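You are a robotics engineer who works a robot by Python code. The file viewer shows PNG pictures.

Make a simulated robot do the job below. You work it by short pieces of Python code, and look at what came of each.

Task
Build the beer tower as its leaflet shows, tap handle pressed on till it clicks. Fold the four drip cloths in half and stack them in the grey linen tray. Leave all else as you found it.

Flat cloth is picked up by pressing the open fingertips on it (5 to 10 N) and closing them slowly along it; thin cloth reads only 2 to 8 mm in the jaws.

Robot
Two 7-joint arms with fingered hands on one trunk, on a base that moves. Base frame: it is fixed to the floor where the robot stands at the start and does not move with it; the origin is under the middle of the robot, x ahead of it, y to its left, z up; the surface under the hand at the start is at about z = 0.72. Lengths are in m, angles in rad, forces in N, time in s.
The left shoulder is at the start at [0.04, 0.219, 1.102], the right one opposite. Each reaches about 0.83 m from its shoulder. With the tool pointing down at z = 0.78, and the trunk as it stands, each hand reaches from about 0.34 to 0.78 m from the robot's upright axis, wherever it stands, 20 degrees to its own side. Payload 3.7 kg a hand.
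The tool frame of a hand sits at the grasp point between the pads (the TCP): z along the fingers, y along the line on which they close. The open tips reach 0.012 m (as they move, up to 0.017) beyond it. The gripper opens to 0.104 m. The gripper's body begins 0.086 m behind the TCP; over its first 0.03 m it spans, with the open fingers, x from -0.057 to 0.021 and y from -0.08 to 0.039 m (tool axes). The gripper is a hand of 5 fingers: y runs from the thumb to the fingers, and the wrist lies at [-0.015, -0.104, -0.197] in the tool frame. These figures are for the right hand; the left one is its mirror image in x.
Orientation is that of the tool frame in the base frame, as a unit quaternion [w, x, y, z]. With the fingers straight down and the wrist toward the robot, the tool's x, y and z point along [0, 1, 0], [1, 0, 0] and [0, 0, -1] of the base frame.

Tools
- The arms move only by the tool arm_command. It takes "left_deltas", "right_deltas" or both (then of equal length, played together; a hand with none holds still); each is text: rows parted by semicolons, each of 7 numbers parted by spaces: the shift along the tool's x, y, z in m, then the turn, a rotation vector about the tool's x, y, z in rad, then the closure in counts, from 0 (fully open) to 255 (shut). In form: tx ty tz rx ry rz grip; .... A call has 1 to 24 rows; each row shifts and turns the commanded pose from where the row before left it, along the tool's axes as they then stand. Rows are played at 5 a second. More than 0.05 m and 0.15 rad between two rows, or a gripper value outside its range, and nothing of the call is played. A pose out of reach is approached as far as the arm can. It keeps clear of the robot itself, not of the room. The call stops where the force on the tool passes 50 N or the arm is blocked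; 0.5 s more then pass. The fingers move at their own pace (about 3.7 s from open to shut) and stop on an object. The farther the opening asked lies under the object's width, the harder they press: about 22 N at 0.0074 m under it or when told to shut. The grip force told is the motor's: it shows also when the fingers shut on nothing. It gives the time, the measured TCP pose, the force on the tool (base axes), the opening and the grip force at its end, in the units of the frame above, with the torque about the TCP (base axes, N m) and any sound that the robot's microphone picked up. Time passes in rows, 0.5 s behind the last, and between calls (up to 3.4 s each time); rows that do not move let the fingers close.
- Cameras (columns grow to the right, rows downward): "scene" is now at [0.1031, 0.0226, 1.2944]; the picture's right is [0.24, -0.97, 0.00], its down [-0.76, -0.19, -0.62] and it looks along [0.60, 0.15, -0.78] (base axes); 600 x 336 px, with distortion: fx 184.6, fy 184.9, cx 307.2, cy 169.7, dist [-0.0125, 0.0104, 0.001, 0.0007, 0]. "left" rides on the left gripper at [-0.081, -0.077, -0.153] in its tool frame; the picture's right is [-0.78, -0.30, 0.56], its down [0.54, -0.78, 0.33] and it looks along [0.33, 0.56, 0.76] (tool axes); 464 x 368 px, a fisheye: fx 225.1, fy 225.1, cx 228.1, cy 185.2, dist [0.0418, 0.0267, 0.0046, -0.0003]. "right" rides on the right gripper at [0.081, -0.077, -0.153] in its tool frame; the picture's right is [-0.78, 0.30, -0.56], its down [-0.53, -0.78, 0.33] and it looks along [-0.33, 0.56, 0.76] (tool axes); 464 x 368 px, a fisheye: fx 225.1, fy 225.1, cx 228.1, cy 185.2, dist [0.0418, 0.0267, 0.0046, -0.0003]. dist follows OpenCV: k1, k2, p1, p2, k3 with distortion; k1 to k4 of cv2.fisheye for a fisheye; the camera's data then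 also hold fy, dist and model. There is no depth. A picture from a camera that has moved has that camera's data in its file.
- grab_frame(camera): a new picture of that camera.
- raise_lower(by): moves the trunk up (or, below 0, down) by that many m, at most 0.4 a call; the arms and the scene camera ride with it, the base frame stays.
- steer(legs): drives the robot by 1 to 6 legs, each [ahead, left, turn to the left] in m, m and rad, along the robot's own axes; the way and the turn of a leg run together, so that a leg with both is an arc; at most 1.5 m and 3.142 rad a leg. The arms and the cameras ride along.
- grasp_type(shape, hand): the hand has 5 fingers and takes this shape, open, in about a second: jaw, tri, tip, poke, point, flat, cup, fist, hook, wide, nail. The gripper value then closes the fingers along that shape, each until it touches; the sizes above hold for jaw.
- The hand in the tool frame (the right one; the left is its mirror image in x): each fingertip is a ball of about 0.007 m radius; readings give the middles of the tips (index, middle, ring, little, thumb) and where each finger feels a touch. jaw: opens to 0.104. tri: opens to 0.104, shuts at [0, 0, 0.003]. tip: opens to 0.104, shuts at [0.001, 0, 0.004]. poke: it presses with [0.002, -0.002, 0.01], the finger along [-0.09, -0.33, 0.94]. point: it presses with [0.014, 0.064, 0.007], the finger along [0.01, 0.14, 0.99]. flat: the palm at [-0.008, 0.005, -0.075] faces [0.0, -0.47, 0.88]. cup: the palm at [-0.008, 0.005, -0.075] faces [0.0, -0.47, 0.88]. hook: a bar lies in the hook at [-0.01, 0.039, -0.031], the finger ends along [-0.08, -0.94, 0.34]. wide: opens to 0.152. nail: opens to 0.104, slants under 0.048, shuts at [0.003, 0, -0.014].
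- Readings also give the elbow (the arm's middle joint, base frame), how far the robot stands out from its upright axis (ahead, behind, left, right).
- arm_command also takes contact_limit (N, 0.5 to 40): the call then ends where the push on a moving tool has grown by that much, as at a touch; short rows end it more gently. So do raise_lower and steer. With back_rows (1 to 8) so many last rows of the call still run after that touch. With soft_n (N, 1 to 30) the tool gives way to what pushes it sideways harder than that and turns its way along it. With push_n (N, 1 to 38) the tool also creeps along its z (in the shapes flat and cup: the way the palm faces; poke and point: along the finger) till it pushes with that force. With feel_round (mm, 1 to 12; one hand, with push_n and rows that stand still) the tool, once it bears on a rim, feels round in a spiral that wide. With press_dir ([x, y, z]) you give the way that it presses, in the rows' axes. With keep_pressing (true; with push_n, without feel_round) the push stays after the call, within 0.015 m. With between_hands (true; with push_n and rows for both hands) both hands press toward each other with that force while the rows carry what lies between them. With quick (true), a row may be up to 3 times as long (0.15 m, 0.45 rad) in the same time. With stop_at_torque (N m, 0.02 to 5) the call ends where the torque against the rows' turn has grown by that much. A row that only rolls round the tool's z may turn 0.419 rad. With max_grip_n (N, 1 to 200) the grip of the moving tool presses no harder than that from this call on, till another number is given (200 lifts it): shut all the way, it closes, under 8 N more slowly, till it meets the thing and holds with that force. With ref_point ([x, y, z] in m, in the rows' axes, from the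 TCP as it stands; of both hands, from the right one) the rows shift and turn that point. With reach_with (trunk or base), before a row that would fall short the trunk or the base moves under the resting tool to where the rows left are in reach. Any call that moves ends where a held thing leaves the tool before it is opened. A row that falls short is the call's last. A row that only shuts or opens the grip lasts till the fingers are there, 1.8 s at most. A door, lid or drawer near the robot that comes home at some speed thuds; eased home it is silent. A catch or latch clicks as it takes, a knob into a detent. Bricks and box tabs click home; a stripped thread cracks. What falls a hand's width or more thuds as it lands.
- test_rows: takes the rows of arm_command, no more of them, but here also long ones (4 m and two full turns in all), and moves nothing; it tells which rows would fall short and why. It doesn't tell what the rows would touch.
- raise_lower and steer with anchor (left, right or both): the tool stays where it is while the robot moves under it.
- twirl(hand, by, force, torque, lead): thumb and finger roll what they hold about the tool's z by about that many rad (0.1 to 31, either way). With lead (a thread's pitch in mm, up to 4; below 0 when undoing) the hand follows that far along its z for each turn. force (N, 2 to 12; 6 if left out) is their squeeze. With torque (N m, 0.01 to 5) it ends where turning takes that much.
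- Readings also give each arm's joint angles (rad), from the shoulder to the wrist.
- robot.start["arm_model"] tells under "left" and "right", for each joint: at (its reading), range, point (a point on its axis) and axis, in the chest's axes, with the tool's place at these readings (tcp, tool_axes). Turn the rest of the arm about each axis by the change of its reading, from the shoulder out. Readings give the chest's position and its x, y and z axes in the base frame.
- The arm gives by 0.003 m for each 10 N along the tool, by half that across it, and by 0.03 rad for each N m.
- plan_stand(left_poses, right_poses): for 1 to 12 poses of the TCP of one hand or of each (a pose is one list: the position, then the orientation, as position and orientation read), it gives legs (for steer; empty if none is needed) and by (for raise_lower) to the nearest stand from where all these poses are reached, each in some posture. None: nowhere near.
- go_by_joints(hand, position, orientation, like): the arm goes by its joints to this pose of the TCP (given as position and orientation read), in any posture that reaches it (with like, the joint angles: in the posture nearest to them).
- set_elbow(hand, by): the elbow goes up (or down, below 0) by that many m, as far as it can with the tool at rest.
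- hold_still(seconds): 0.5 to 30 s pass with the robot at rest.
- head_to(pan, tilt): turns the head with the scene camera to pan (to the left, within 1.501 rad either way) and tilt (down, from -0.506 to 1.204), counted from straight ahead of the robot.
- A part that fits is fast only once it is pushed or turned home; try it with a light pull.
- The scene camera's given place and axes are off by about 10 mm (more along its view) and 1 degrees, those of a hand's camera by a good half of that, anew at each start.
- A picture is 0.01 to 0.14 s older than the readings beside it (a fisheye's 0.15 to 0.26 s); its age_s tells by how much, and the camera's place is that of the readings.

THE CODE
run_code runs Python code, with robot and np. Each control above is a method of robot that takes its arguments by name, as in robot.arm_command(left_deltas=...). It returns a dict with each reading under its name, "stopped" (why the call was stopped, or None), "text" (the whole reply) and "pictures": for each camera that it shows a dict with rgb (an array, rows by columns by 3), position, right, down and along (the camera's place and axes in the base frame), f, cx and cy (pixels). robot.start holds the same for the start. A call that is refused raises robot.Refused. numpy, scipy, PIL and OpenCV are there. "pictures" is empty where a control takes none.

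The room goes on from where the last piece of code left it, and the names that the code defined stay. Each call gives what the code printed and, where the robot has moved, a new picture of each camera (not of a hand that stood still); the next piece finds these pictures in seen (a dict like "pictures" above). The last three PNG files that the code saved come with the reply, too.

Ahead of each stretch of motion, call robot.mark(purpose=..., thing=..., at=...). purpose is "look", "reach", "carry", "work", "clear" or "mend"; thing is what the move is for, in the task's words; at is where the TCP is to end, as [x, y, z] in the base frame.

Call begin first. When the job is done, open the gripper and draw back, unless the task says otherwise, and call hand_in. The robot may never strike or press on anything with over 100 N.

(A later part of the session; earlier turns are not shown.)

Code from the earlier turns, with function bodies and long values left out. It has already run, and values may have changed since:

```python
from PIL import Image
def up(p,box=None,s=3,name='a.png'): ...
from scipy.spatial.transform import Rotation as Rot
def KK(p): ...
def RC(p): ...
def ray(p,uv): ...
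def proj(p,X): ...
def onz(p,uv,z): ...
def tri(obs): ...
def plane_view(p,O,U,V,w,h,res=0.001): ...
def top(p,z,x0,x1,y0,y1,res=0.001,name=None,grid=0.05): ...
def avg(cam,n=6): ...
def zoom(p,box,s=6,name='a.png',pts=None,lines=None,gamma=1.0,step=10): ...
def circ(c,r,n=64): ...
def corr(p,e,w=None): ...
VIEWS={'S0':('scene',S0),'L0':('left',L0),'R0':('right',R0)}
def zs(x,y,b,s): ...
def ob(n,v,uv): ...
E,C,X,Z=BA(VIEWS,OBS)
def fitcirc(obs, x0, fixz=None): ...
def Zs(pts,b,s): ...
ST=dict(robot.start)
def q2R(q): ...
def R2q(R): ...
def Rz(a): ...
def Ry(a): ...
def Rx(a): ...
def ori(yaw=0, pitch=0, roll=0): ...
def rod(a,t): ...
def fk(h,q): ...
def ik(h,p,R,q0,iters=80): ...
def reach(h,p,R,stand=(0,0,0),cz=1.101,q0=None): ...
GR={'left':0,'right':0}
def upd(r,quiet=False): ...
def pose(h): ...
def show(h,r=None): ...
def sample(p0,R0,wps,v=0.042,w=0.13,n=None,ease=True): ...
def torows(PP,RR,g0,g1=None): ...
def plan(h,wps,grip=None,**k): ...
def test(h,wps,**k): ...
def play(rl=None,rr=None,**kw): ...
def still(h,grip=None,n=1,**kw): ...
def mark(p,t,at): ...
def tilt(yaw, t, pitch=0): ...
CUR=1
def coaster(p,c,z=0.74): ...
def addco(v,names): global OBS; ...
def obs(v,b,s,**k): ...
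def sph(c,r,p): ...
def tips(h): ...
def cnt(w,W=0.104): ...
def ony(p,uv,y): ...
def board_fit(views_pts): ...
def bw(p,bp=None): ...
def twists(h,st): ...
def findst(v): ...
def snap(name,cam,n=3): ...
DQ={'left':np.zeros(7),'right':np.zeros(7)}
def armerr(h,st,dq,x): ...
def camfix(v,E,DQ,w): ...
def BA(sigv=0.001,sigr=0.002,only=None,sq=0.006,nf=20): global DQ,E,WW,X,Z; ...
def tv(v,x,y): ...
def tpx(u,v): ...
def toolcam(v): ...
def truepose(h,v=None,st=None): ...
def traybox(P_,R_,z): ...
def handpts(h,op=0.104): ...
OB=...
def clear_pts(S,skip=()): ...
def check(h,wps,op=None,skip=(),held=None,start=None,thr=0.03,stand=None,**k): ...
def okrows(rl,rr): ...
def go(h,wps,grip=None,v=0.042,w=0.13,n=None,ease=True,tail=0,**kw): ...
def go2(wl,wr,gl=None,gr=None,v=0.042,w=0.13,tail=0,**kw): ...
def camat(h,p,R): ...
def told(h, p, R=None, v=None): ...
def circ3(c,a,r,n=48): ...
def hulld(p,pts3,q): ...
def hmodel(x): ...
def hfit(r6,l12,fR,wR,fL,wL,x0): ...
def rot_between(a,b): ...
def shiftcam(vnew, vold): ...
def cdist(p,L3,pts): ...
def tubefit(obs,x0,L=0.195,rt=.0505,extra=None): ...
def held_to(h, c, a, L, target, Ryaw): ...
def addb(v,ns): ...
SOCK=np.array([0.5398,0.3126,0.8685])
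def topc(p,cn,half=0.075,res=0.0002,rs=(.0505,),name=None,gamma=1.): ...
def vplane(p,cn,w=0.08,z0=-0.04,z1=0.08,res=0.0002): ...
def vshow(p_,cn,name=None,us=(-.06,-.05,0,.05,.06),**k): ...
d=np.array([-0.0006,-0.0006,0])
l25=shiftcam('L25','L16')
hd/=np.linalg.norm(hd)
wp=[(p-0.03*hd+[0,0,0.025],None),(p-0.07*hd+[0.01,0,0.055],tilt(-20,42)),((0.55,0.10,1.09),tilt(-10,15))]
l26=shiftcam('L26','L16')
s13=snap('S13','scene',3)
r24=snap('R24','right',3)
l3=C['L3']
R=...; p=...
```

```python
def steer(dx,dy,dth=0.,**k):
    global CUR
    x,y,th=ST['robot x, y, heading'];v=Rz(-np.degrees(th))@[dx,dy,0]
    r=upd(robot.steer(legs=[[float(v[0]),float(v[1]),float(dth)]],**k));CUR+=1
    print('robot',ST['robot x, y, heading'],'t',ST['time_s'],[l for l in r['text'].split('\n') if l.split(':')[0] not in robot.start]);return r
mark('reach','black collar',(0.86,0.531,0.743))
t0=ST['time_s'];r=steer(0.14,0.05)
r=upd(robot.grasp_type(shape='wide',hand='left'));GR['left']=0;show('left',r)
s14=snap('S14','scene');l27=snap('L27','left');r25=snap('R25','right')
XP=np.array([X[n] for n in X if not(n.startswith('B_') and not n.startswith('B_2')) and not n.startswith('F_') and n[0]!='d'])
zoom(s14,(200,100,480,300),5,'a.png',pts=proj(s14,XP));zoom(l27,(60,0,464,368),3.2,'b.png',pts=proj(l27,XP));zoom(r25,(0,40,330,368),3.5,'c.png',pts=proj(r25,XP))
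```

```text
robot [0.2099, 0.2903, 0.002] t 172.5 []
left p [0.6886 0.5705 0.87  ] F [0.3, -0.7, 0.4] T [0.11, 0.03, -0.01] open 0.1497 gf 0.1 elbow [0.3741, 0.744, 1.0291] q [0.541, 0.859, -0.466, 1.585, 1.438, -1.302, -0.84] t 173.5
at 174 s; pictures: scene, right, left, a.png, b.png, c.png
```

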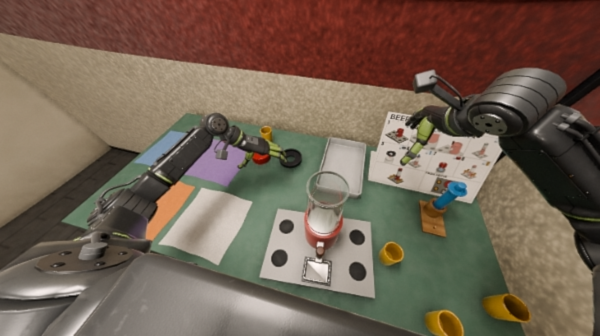

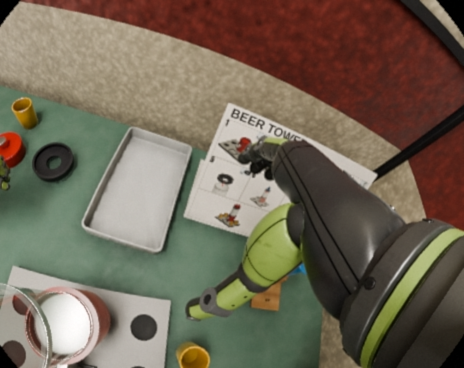

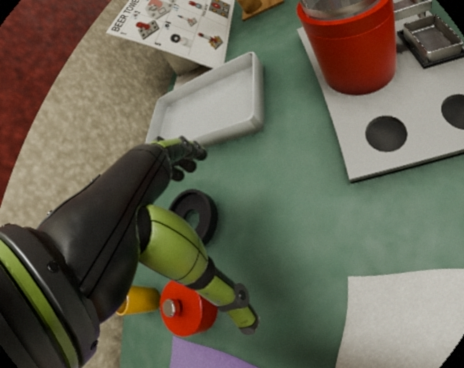

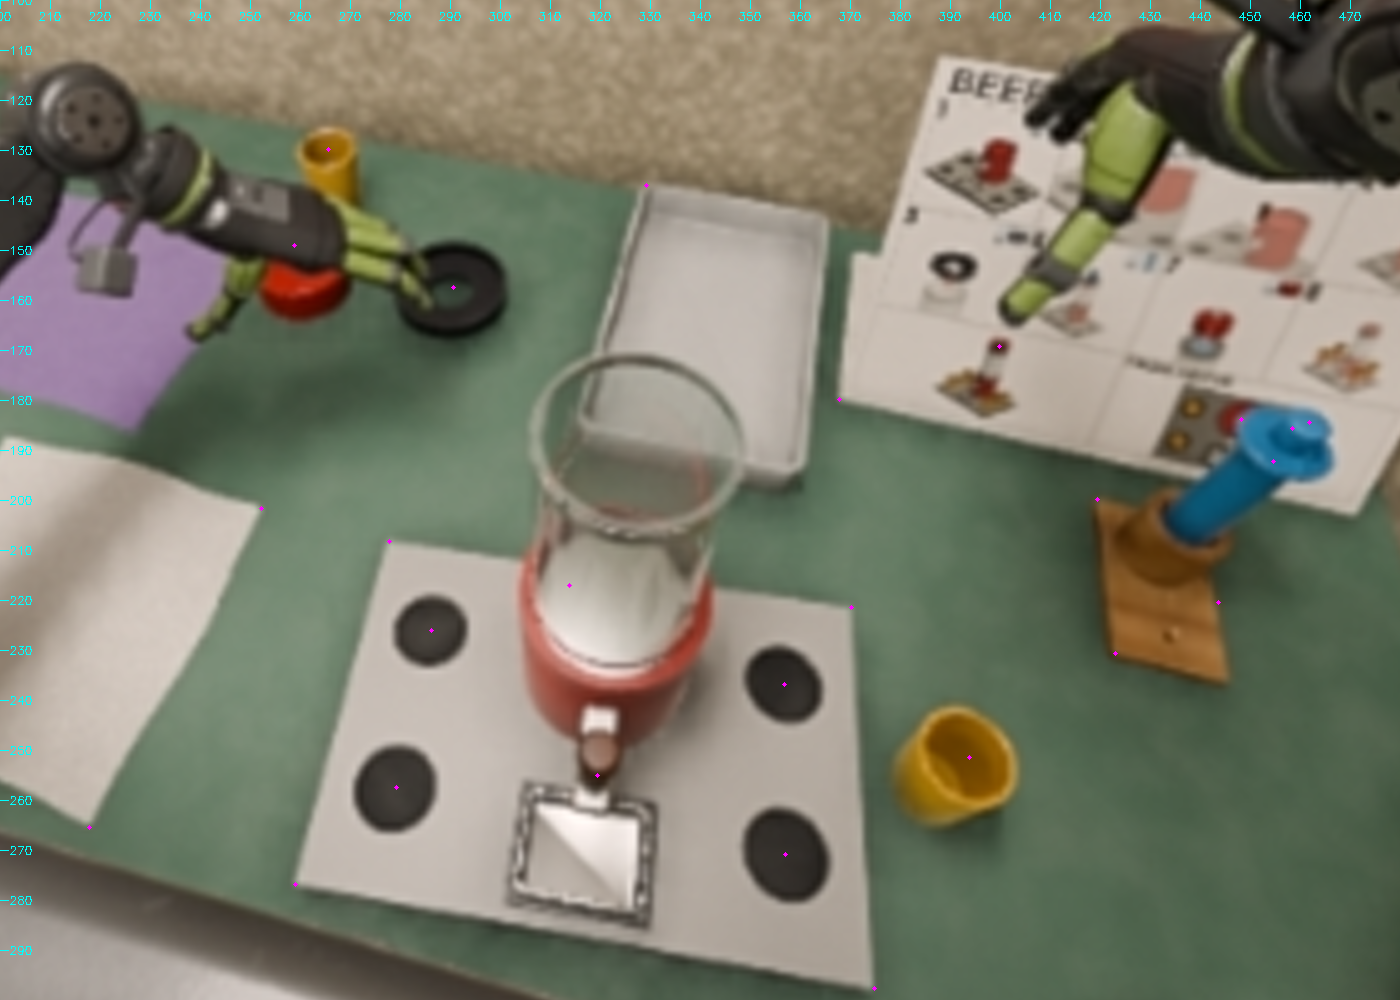

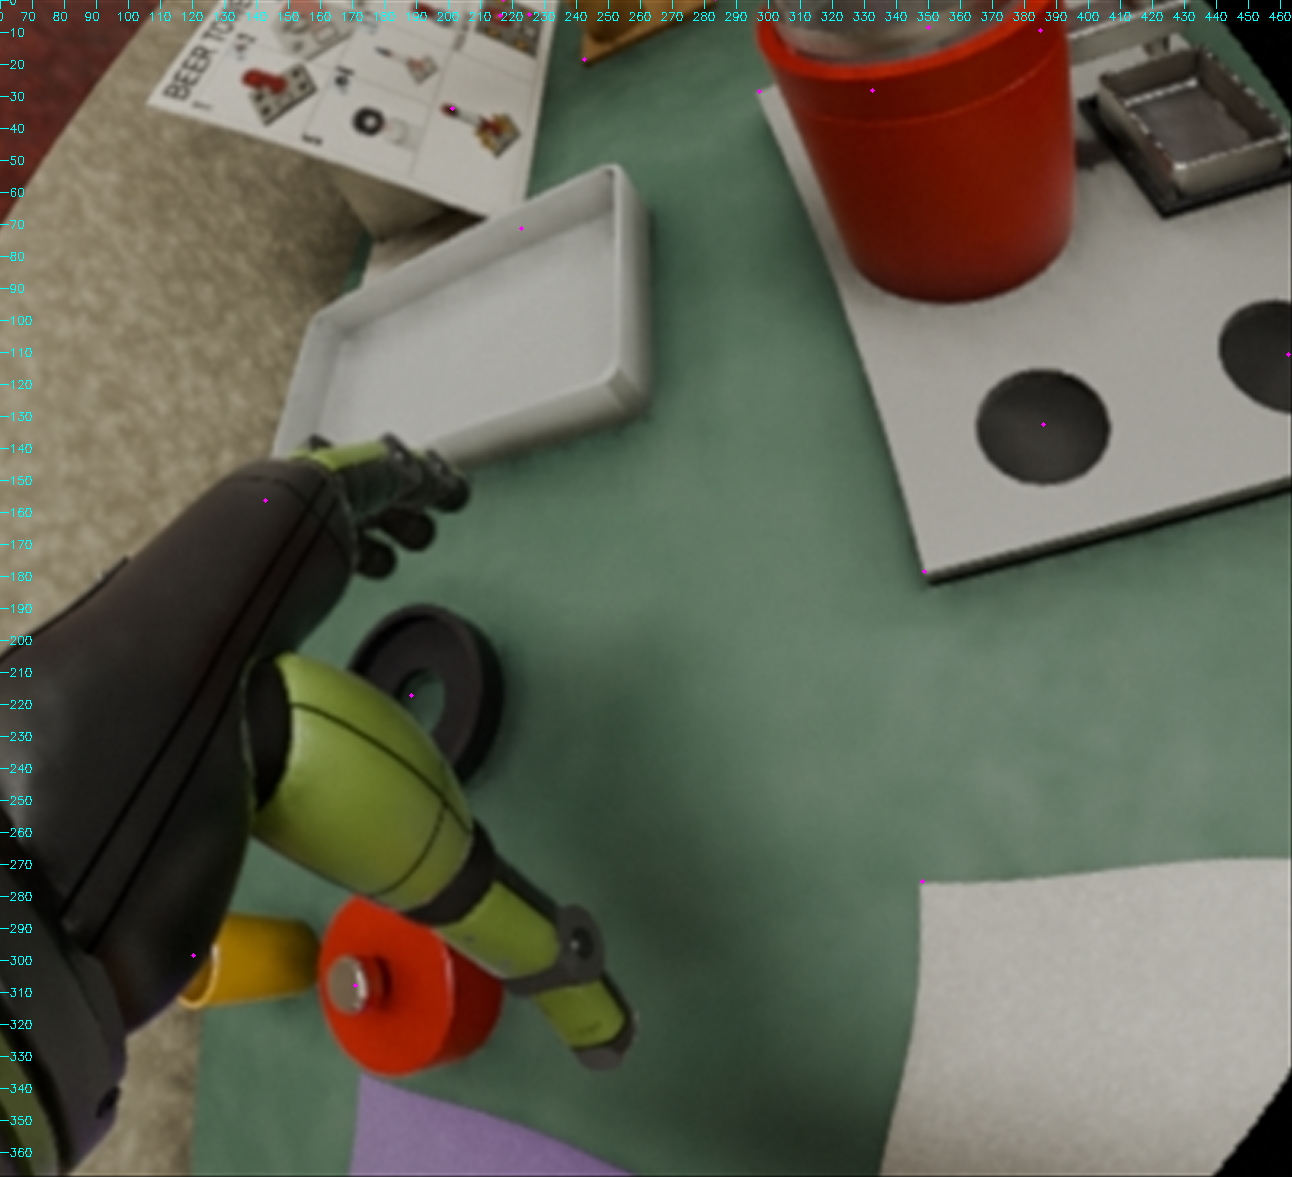

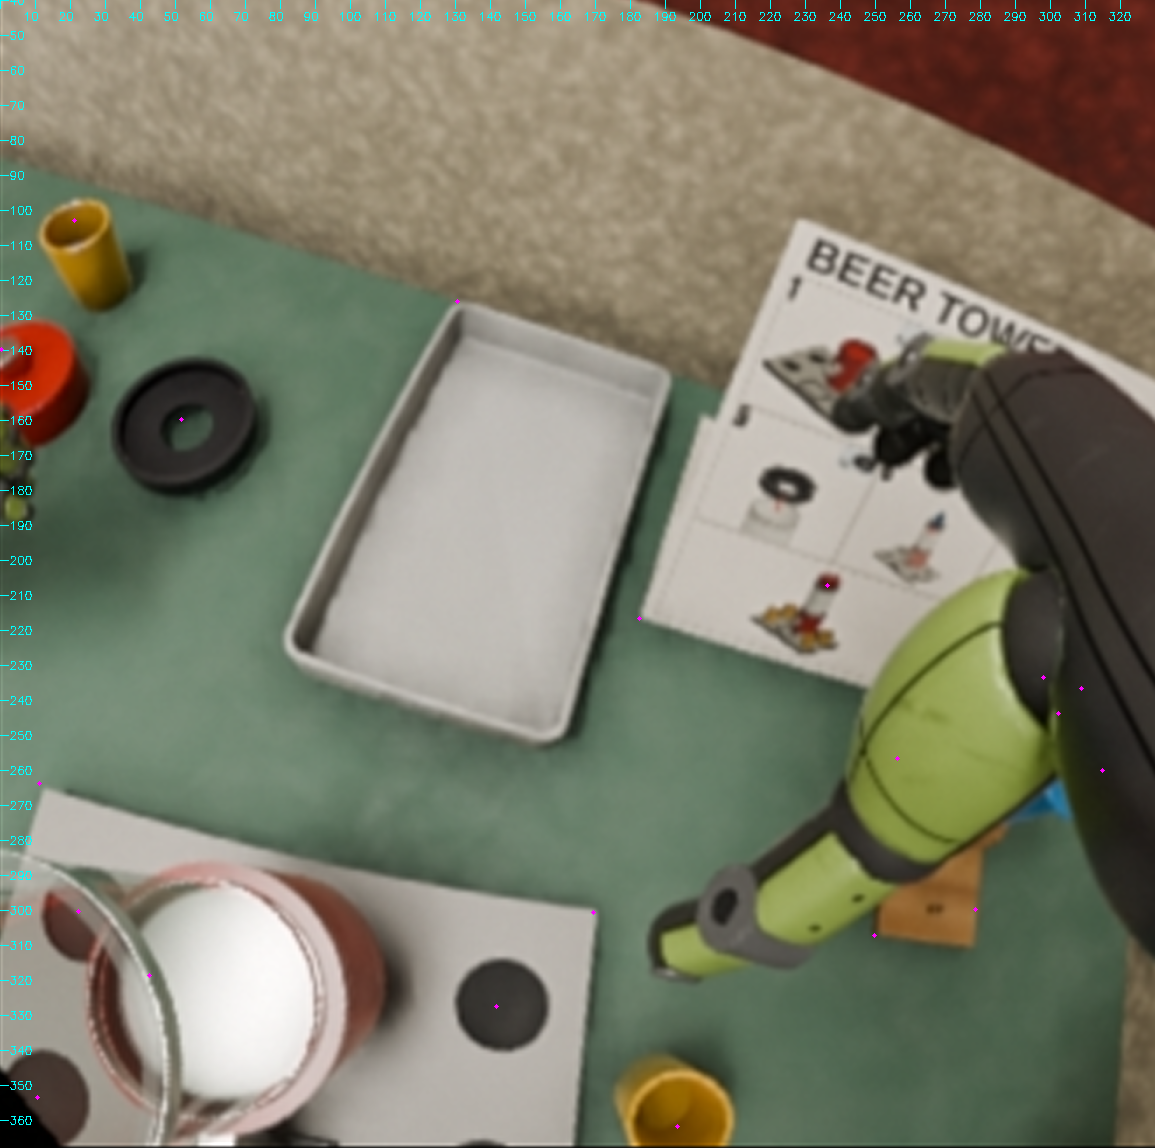

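```python
addb('S14','fl nl fr nr');addb('L27','fl');addb('R25','fr')
obs('S14',(200,100),5,T_w_fr=(261,507),T_w_nr=(91,826),T_leafBL=(839,400),leafTop=(999,346),cupD=(326,147),coreTop=(1306,424),standFL=(1094,499),standNL=(1109,654),cupA=(969,758),B_2_fl=(388,539),B_2_fr=(854,607),B_2_nr=(875,990),B_2_nl=(296,885))
obs('L27',(60,0),3.2,T_w_fr=(920,882),B_2_fl=(926,574),B_2_fr=(756,92),leafTop=(450,110),standFL=(585,63))
obs('R25',(0,40),3.5,T_leafBL=(641,616),leafTop=(828,582),cupD=(75,224),B_2_fl=(42,787),B_2_fr=(597,909),standNL=(875,934))
BA(only=['cup','core','B_2_c'],nf=8)
s14,l27,r25=C['S14'],C['L27'],C['R25']
co=fitcirc([(C['L3'],Zs([(128,550),(150,330),(215,160),(295,95),(360,140),(384,280),(360,540),(300,720)],(170,75),9)),(r25,Zs([(113,430),(140,380),(205,358),(255,400),(235,455),(170,483)],(0,40),3.5)),(l27,Zs([(355,660),(385,618),(430,604),(470,640),(482,700),(455,765)],(60,0),3.2))],[.86,.531,.749,.0545]);print('collar',co)
ci=fitcirc([(C['L3'],Zs([(140,550),(162,330),(220,180),(285,138),(335,170),(362,290),(345,520)],(170,75),9))],[.86,.531,.749,.048],co[0][2]);print(ci)
print('hole',fitcirc([(C['L3'],Zs([(250,490),(268,380),(312,326),(344,390),(325,520),(280,575)],(170,75),9))],[.86,.531,.74,.02],co[0][2]-.0095))
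tt=fitcirc([(s14,Zs([(529,445),(560,375),(635,351),(715,380),(748,450),(715,515),(635,537),(560,510)],(200,100),5)),(C['R24'],Zs([(20,148),(160,118),(300,165),(392,330),(345,520),(200,675),(50,735)],(0,125),7))],[.541,.3125,1.045,.0505]);print('tube top',tt)
CO=co[0][:3].copy();Rc0=ori(-15)
wp=[((0.80,0.55,0.845),ori(-35)),(CO+[-0.004,0,0.035],Rc0)]
check('left',wp,op=.15,thr=.04,skip=('collar',))
r=go('left',wp,grip=cnt(.14,.152))
l28=snap('L28','left')
zoom(l28,(160,140,330,340),5,'a.png',gamma=.55,lines=[circ(CO,co[0][3]),circ(CO,.048)])
```

```text
cost 111.4 Z [0.7201 0.7402 0.7443] stands [[0.0003, -0.0016, 0.0026], [0.0006, -0.0007, 0.0008], [-0.0, 0.0, -0.0]]
scene [ 0.0055 -0.0009 -0.02   -0.0098  0.0002  0.0059]
left [ 0.0017 -0.0004 -0.0017 -0.0034  0.0051  0.0104]
right [ 0.0061  0.     -0.0002 -0.0024 -0.0004 -0.0043]
{'left': array([-0.0003,  0.0022,  0.0086, -0.0072,  0.0043, -0.007 , -0.0031]), 'right': array([-0.0015,  0.0024,  0.0016,  0.003 , -0.0016, -0.0038, -0.0028])}
S14 [ 0.0001 -0.     -0.     -0.0004 -0.0002  0.    ]
L27 [-0.0003 -0.0001  0.0001 -0.0007 -0.     -0.0002]
R25 [-0.0002  0.0003  0.0002  0.0013  0.0003 -0.0014]
cupA [0.5158 0.0795 0.7988] [('S0', 0.0), ('L0', 0.1), ('R0', 0.5), ('S1', 0.2), ('R1', 0.9), ('L5', 0.6), ('L10', 1.6), ('L11', 0.5), ('R6', 1.1), ('S14', 0.3)]
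cupD [0.965  0.6876 0.795 ] [('S0', 0.2), ('L0', 0.5), ('S1', 0.4), ('R1', 0.1), ('L1', 0.3), ('R16', 0.2), ('S14', 0.6), ('R25', 0.2)]
cupB [ 0.3724 -0.0526  0.7988] [('S0', 0.7), ('R0', 0.2), ('L5', 0.1), ('L6', 0.1), ('L10', 0.3)]
cupC [ 0.4548 -0.2241  0.7964] [('S0', 0.4), ('R0', 0.2), ('L6', 0.3), ('L10', 0.4)]
coreTop [ 0.7359 -0.0955  0.9158] [('S0', 0.3), ('R0', 0.3), ('L6', 0.3), ('R4', 0.1), ('L10', 0.3), ('R16', 0.2), ('S14', 0.3)]
B_2_c_fl [0.5327 0.4428 0.7404] [('S3', 0.1), ('L5', 0.4), ('L11', 0.1), ('S4', 0.1), ('L10', 0.1), ('R6', 0.4), ('L12', 0.0), ('R16', 0.2), ('S7', 0.1), ('L16', 0.0), ('S14', 0.1), ('L27', 0.1)]
B_2_c_fr [0.5561 0.1846 0.74  ] [('S3', 0.1), ('R3', 0.1), ('S4', 0.1), ('S7', 0.1), ('S14', 0.2), ('R25', 0.2)]
B_2_c_nr [0.4464 0.1751 0.7396] [('S3', 0.2), ('R3', 0.1), ('S4', 0.2), ('R6', 1.8), ('S7', 0.4), ('S14', 0.2)]
B_2_c_nl [0.4233 0.4327 0.7406] [('L5', 0.0), ('L11', 0.0), ('L10', 0.2), ('R6', 0.2), ('L12', 0.0), ('S7', 0.1), ('L16', 0.0), ('S14', 0.2)]
collar (array([0.8624, 0.5282, 0.7452, 0.0551]), 0.52)
(array([0.8641, 0.5279, 0.7452, 0.0482]), 0.32)
hole (array([0.8618, 0.5296, 0.7357, 0.02  ]), 0.21)
tube top (array([0.5412, 0.3144, 1.0431, 0.0512]), 0.28)
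left n 11 ik err 0.0 q [ 0.82  0.42 -0.72  0.94  0.78 -0.85 -0.02] elbow [0.476 0.628 1.013] {}
left p [0.8588 0.5273 0.7802] F [0.4, -0.2, 1.3] T [0.08, 0.12, -0.03] open 0.14 gf 0.0 elbow [0.4701, 0.6189, 1.0031] q [0.782, 0.386, -0.602, 0.955, 0.714, -0.892, -0.073] t 175.8
    left joints allow a turn about the tool's z of: [0.524, -1.396]
at 176 s; pictures: scene, left, a.png
```

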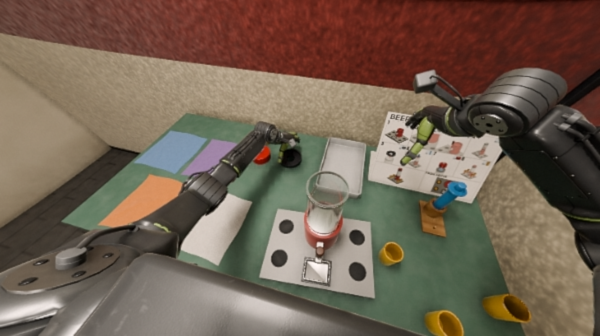

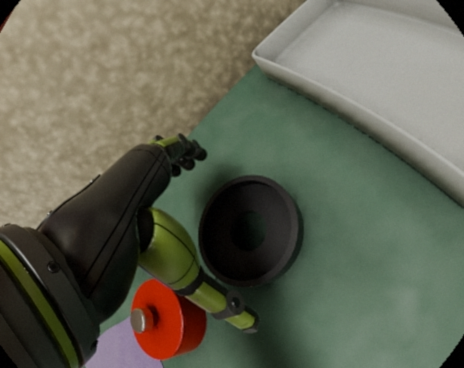

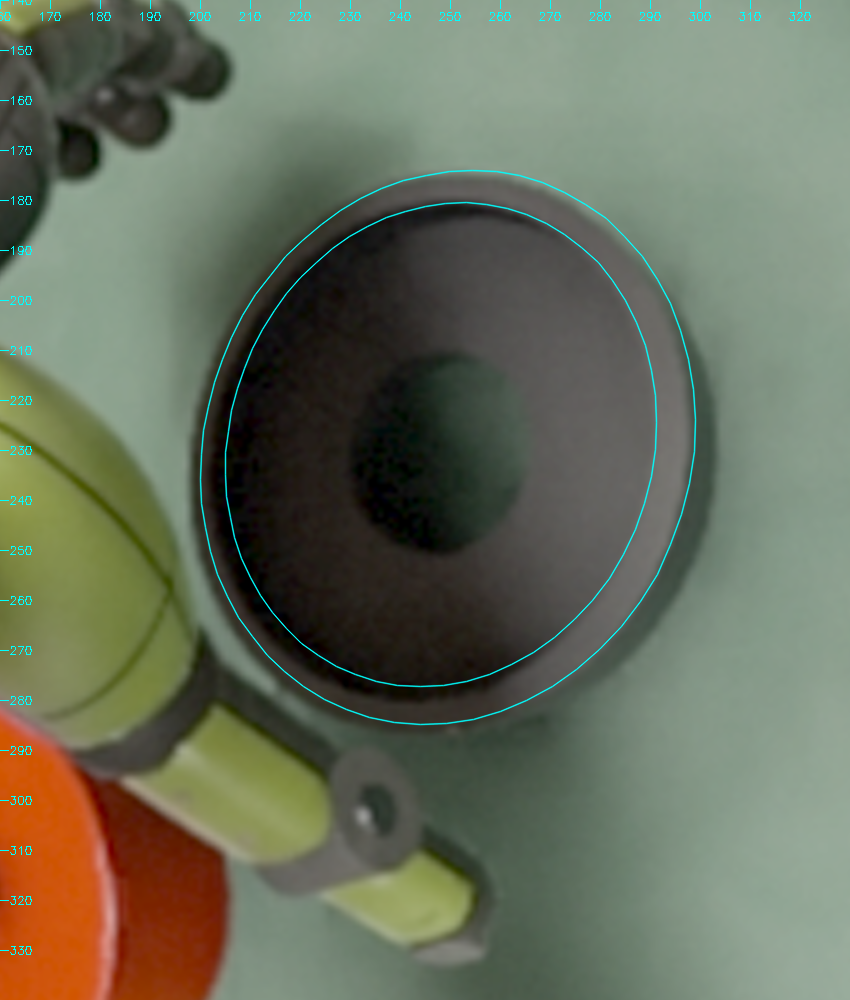

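```python
b=(160,140)
co=fitcirc([(l28,Zs([(191,480),(215,350),(300,235),(400,183),(475,175),(580,207),(660,300),(690,430),(655,570),(560,680),(430,728),(330,712),(235,630)],b,5)),(C['L3'],Zs([(128,550),(150,330),(215,160),(295,95),(360,140),(384,280),(360,540),(300,720)],(170,75),9))],[.86,.531,.749,.0545]);print(co)
co=fitcirc([(l28,Zs([(191,480),(215,350),(300,235),(400,183),(475,175),(580,207),(660,300),(690,430),(655,570),(560,680),(430,728),(330,712),(235,630)],b,5))],[.86,.531,.749,.0545],co[0][2]);print(co)
CO=co[0][:3].copy();RCO=co[0][3]
g=told('left',CO+[0,0,-0.0065]-0.003*Rc0[:,0],Rc0,'L28')
r=go('left',[g],grip=cnt(0.126,.152),v=0.014)
r=still('left',cnt(0.10,.152),2,max_grip_n=10)
print(ST['left_fingertips'])
l29=snap('L29','left');Pt,Rt=truepose('left','L29');cC=Rt.T@(CO-Pt);aC=Rt.T@[0,0,-1.];print(cC,aC)
zoom(l29,(150,140,320,330),5,'a.png',gamma=.55,lines=[circ(CO,RCO),circ(CO,.048)])
```

```text
(array([0.8628, 0.5298, 0.7456, 0.0556]), 0.37)
(array([0.8629, 0.5299, 0.7456, 0.0555]), 0.3)
left p [0.8626 0.5228 0.74  ] F [0.7, -0.6, 1.2] T [0.13, 0.17, 0.0] open 0.125 gf 0.1 elbow [0.4771, 0.5981, 1.0001] q [0.791, 0.318, -0.611, 0.78, 0.719, -0.764, -0.15] t 177.4
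    left joints allow a turn about the tool's z of: [0.349, -1.222]
left p [0.8626 0.523  0.7414] F [0.2, -0.6, 4.6] T [0.1, 0.07, 0.0] open 0.106 gf 7.5 elbow [0.4771, 0.5982, 1.001] q [0.792, 0.318, -0.611, 0.78, 0.721, -0.766, -0.152] t 178.9
    left_mean force: [-0.33, -0.24, 3.29]
    left_touch: [[-0.0061, 0.053, -0.0078], [0.0121, 0.0545, 0.0033], -, -, [0.0, -0.057, -0.0082]]
    right_mean force: [1.52, -0.13, -1.33]
    left joints allow a turn about the tool's z of: [0.349, -1.222]
[[-0.0048, 0.0616, 0.0011], [0.0105, 0.0601, 0.0036], [0.0276, 0.0563, -0.0003], [0.0434, 0.0541, -0.016], [0.0007, -0.0644, -0.0001]]
[ 0.0033  0.0011 -0.0057] [-0.0042  0.0032  1.    ]
at 179 s; pictures: scene, left, a.png
```

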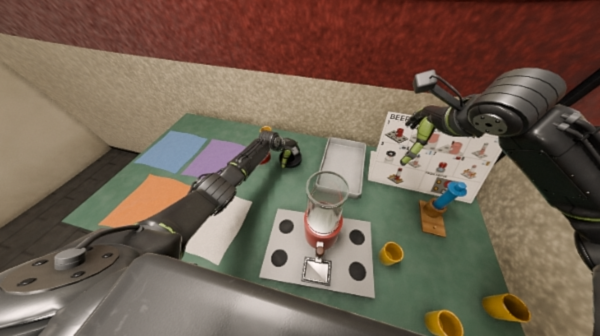

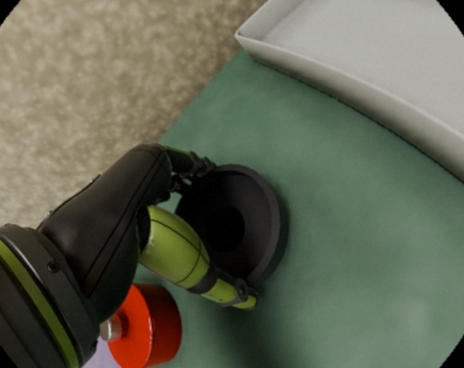

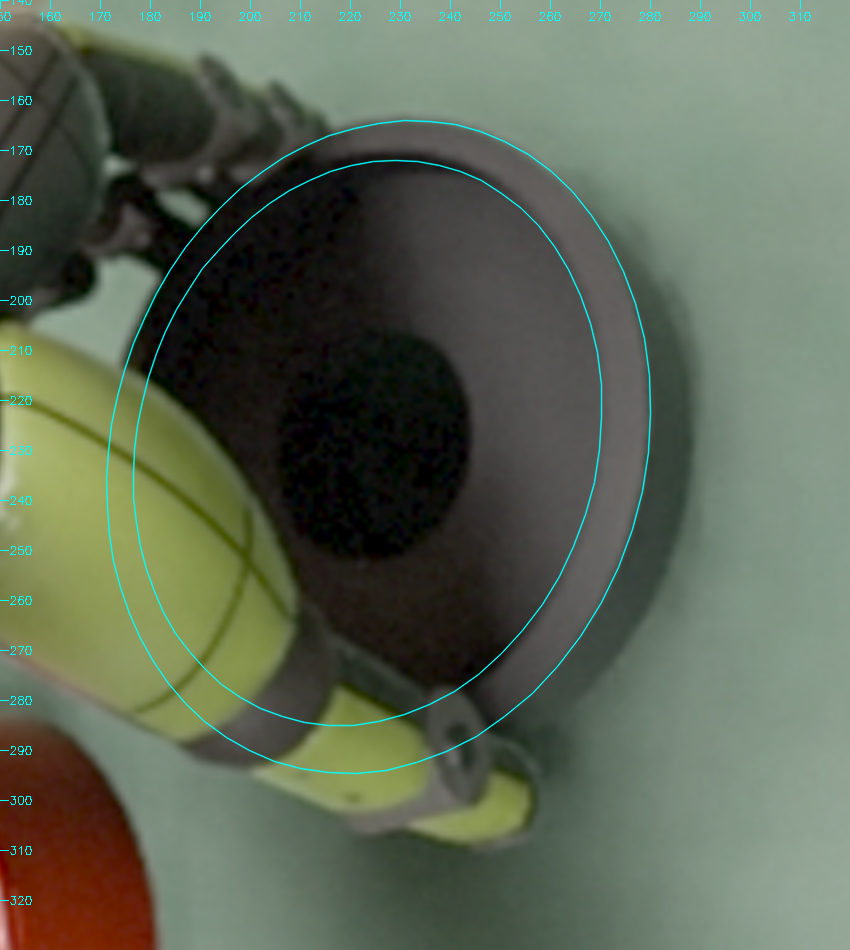

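```python
p,R=pose('left')
mark('carry','black collar',(0.541,0.31,1.056))
r=go('left',[(p+[-0.003,0,0.03],None)],v=0.012)
print(ST['left_fingertips'])
l30=snap('L30','left',2);t30=toolcam('L30')
zoom(t30,(150,140,320,330),5,'a.png',gamma=.55,lines=[circ3(cC,aC,RCO),circ3(cC,aC,.048)])
```

```text
left p [0.8598 0.5235 0.7702] F [0.5, -0.8, 0.2] T [0.15, 0.15, 0.0] open 0.107 gf 10.4 elbow [0.4709, 0.6129, 1.0009] q [0.778, 0.367, -0.604, 0.927, 0.691, -0.864, -0.077] t 180.3
    left_touch: [[-0.0071, 0.0545, -0.0079], [0.0102, 0.0545, 0.003], -, -, [0.0007, -0.0558, -0.0067]]
    left joints allow a turn about the tool's z of: [0.524, -1.396]
[[-0.0064, 0.0605, 0.0021], [0.0105, 0.0601, 0.0036], [0.0276, 0.0563, -0.0003], [0.0434, 0.0541, -0.016], [-0.0003, -0.0633, 0.0001]]
at 180 s; pictures: scene, left, a.png
```

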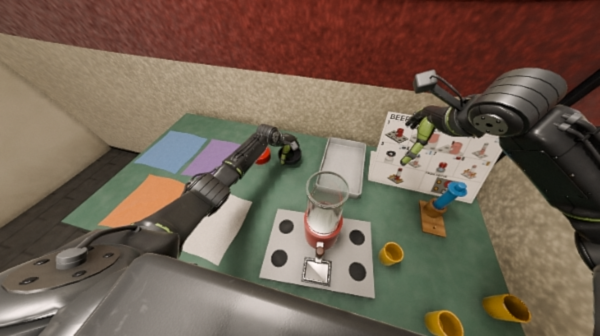

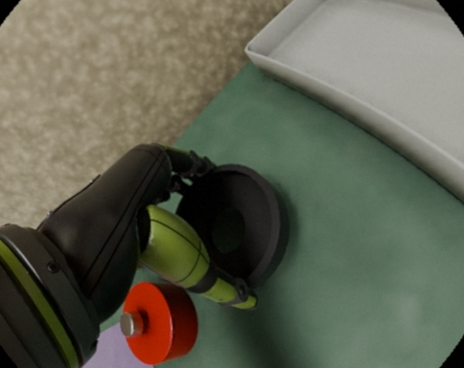

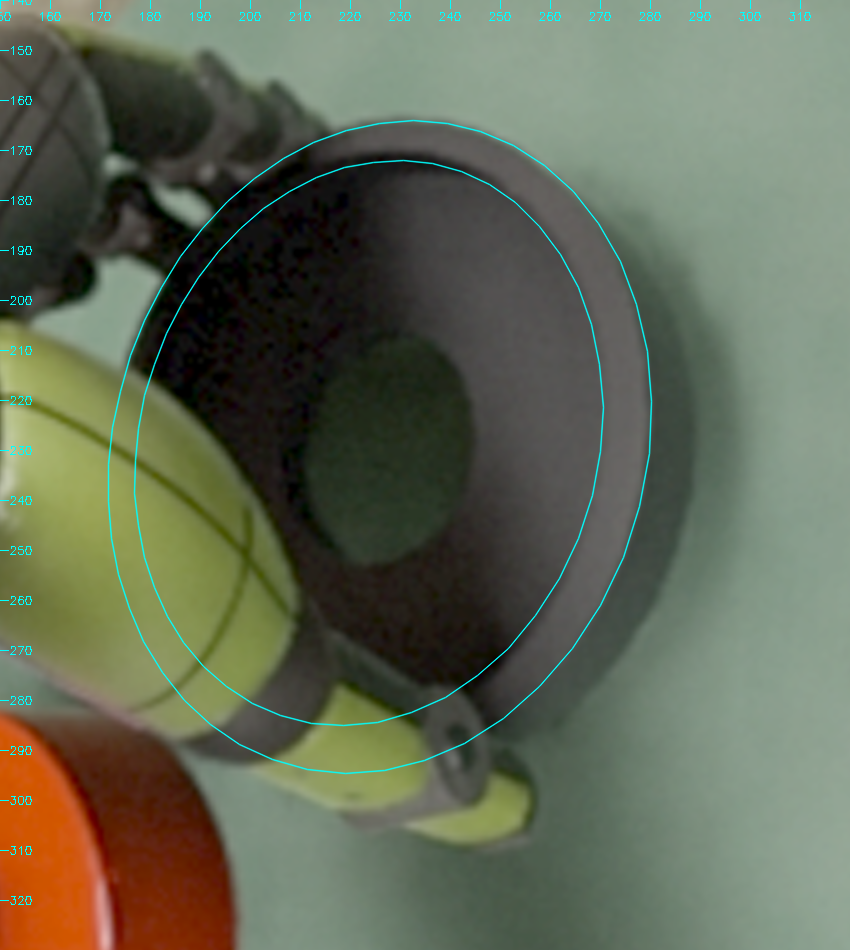

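```python
TT=np.array([0.5412,0.3140,1.0435]);LC=0.0255
def toldq(h,P,R,q0=None):
    # told pose for a true pose, with the joint-offset error predicted at that pose
    cp=np.array(ST['chest position']);Rc=np.array(ST['chest axes']).T
    q,e=ik(h,Rc.T@(P-cp),Rc.T@R,ST[h+'_joint angles'] if q0 is None else q0)
    d,w=armerr(h,{h+'_joint angles':q,'chest axes':Rc.T,'chest position':cp},DQ[h],P)
    return P-d,Rot.from_rotvec(-w).as_matrix()@R
OB.pop('collar',None)
colheld=np.array([[*q,.012] for q in circ3(cC+aC*.013,aC,.044,16)])
W=held_to('left',cC,aC,LC,TT+[0,0,.012],ori(-80))
wp=[((0.80,0.53,0.90),ori(-25)),((0.68,0.47,1.06),ori(-55)),((0.585,0.36,1.095),ori(-76)),toldq('left',*W)]
check('left',wp,held=colheld,thr=.04)
r=go('left',wp,v=.035)
l31=snap('L31','left');s15=snap('S15','scene');r26=snap('R26','right');s15=shiftcam('S15','S14');r26=shiftcam('R26','R25')
Pt,Rt=truepose('left','L31');ln=[Pt+circ3(cC,aC,RCO)@Rt.T,Pt+circ3(cC+aC*LC,aC,.0445)@Rt.T,circ(TT,.051),circ(TT,.046)]
print(Pt+Rt@(cC+aC*LC)-TT,Rt@aC)
zoom(l31,(150,100,400,340),4,'a.png',gamma=.6,lines=ln,pts=proj(l31,XP))
zoom(s15,(285,145,375,240),10,'b.png',gamma=.7,lines=ln)
zoom(r26,(0,250,100,368),8,'c.png',gamma=.6,lines=ln)
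```

```text
left n 29 ik err 0.0 q [ 1.49  0.7  -1.21  2.24  1.61 -1.21  0.15] elbow [0.506 0.698 1.189] {'hand-tube': (0.019, 29), 'hand-table': (0.036, 0), 'held-tube': (0.011, 29), 'held-table': (0.029, 0)}
STOPPED: stopped in row 12 (left hand): the held thing left the tool; the commanded pose is now the measured one
left p [0.6688 0.4598 1.0664] F [0.2, -0.7, 0.3] T [0.11, 0.03, -0.01] open 0.0958 gf 0.0 elbow [0.4611, 0.7069, 1.073] q [0.951, 0.7, -0.476, 1.929, 1.354, -1.669, -0.124] t 182.9
    left joints allow a turn about the tool's z of: [2.793, -3.316]
    heard: thud
    stopped in row 12 (left hand): the held thing left the tool; the commanded pose is now the measured one
[0.1316 0.1501 0.0042] [-0.0025  0.0013 -1.    ]
at 183 s; pictures: scene, left, a.png, b.png, c.png
```

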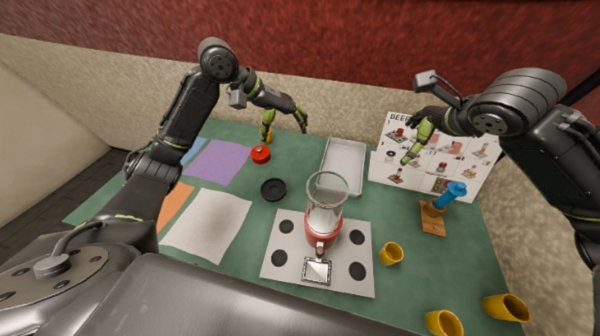

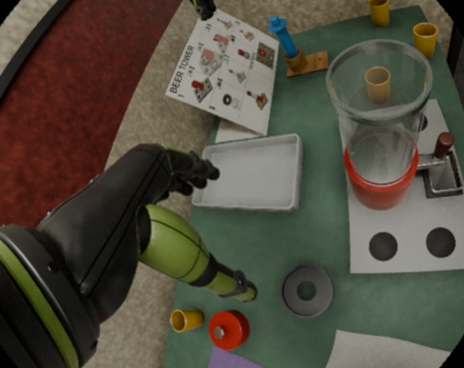

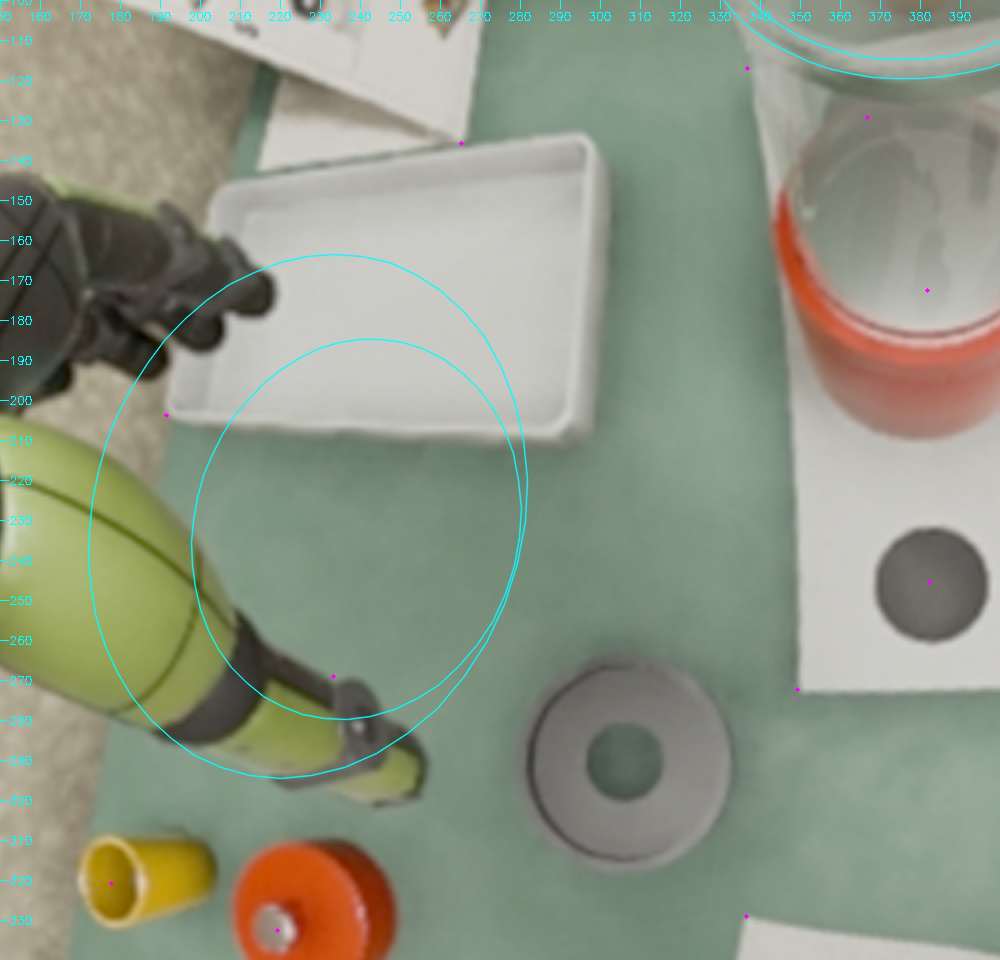

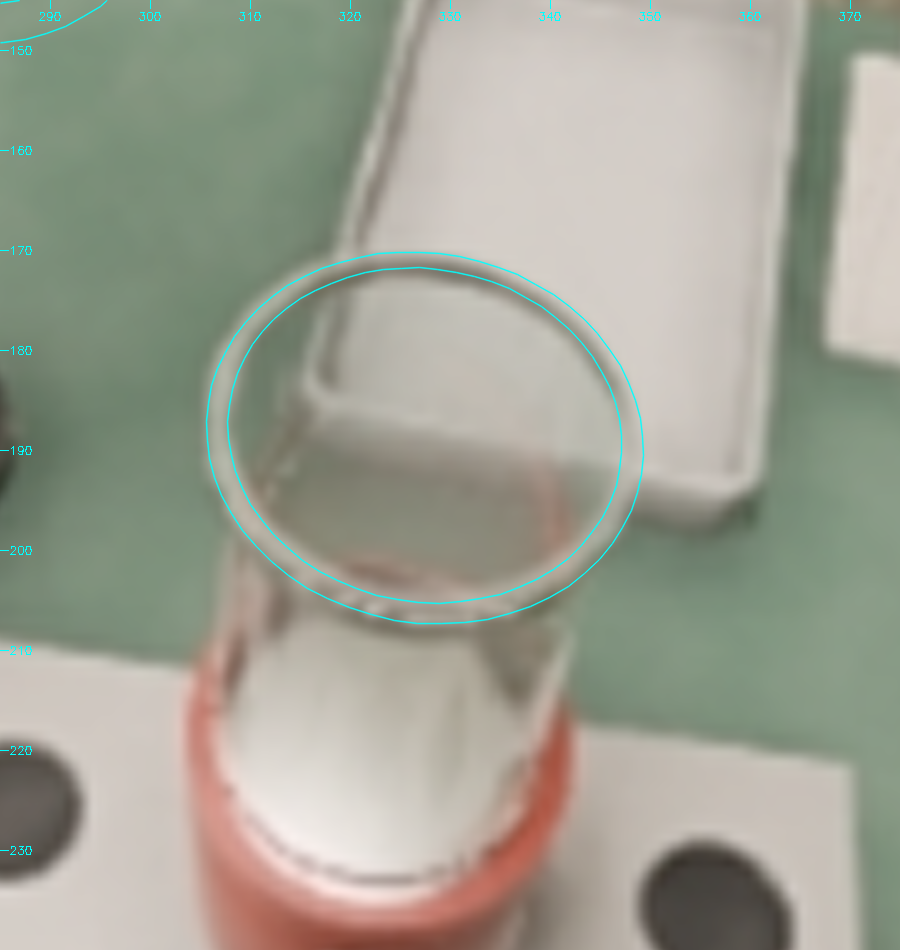

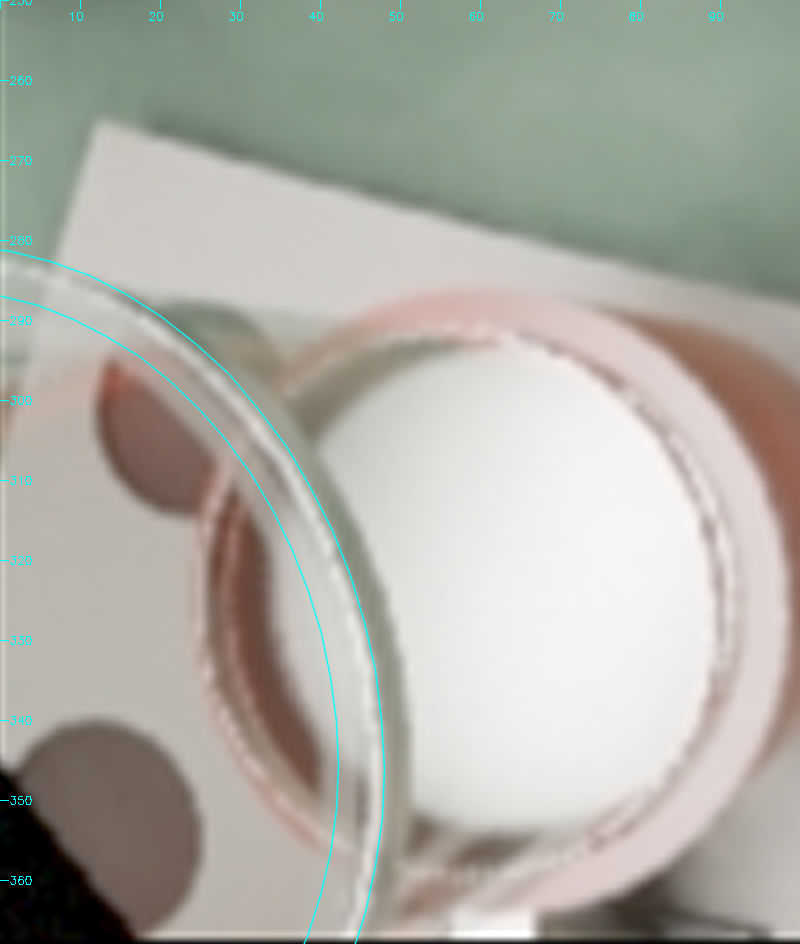

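```python
l31=snap('L31','left');s15=snap('S15','scene');s15=shiftcam('S15','S14')
co=fitcirc([(l31,Zs([(519,765),(550,685),(625,655),(705,685),(735,765),(705,840),(628,871),(550,840)],(150,100),4))],[.69,.535,.7456,.0555],.7456);print(co)
CO=co[0][:3].copy()
ln=[circ(CO,.0555),circ(CO,.048),circ(CO-[0,0,.0095],.02)]
zoom(l31,(270,255,345,330),12,'a.png',gamma=.7);zoom(s15,(250,170,300,210),20,'b.png',gamma=.45,lines=ln)
print(onz(l31,zs(625,762,(150,100),4),.7357))
zoom(l31,(150,0,464,368),3,'c.png',pts=proj(l31,XP))
```

```text
(array([0.6757, 0.5452, 0.7456, 0.0571]), 0.32)
[0.6773 0.546  0.7357]
at 183 s; pictures: a.png, b.png, c.png
```

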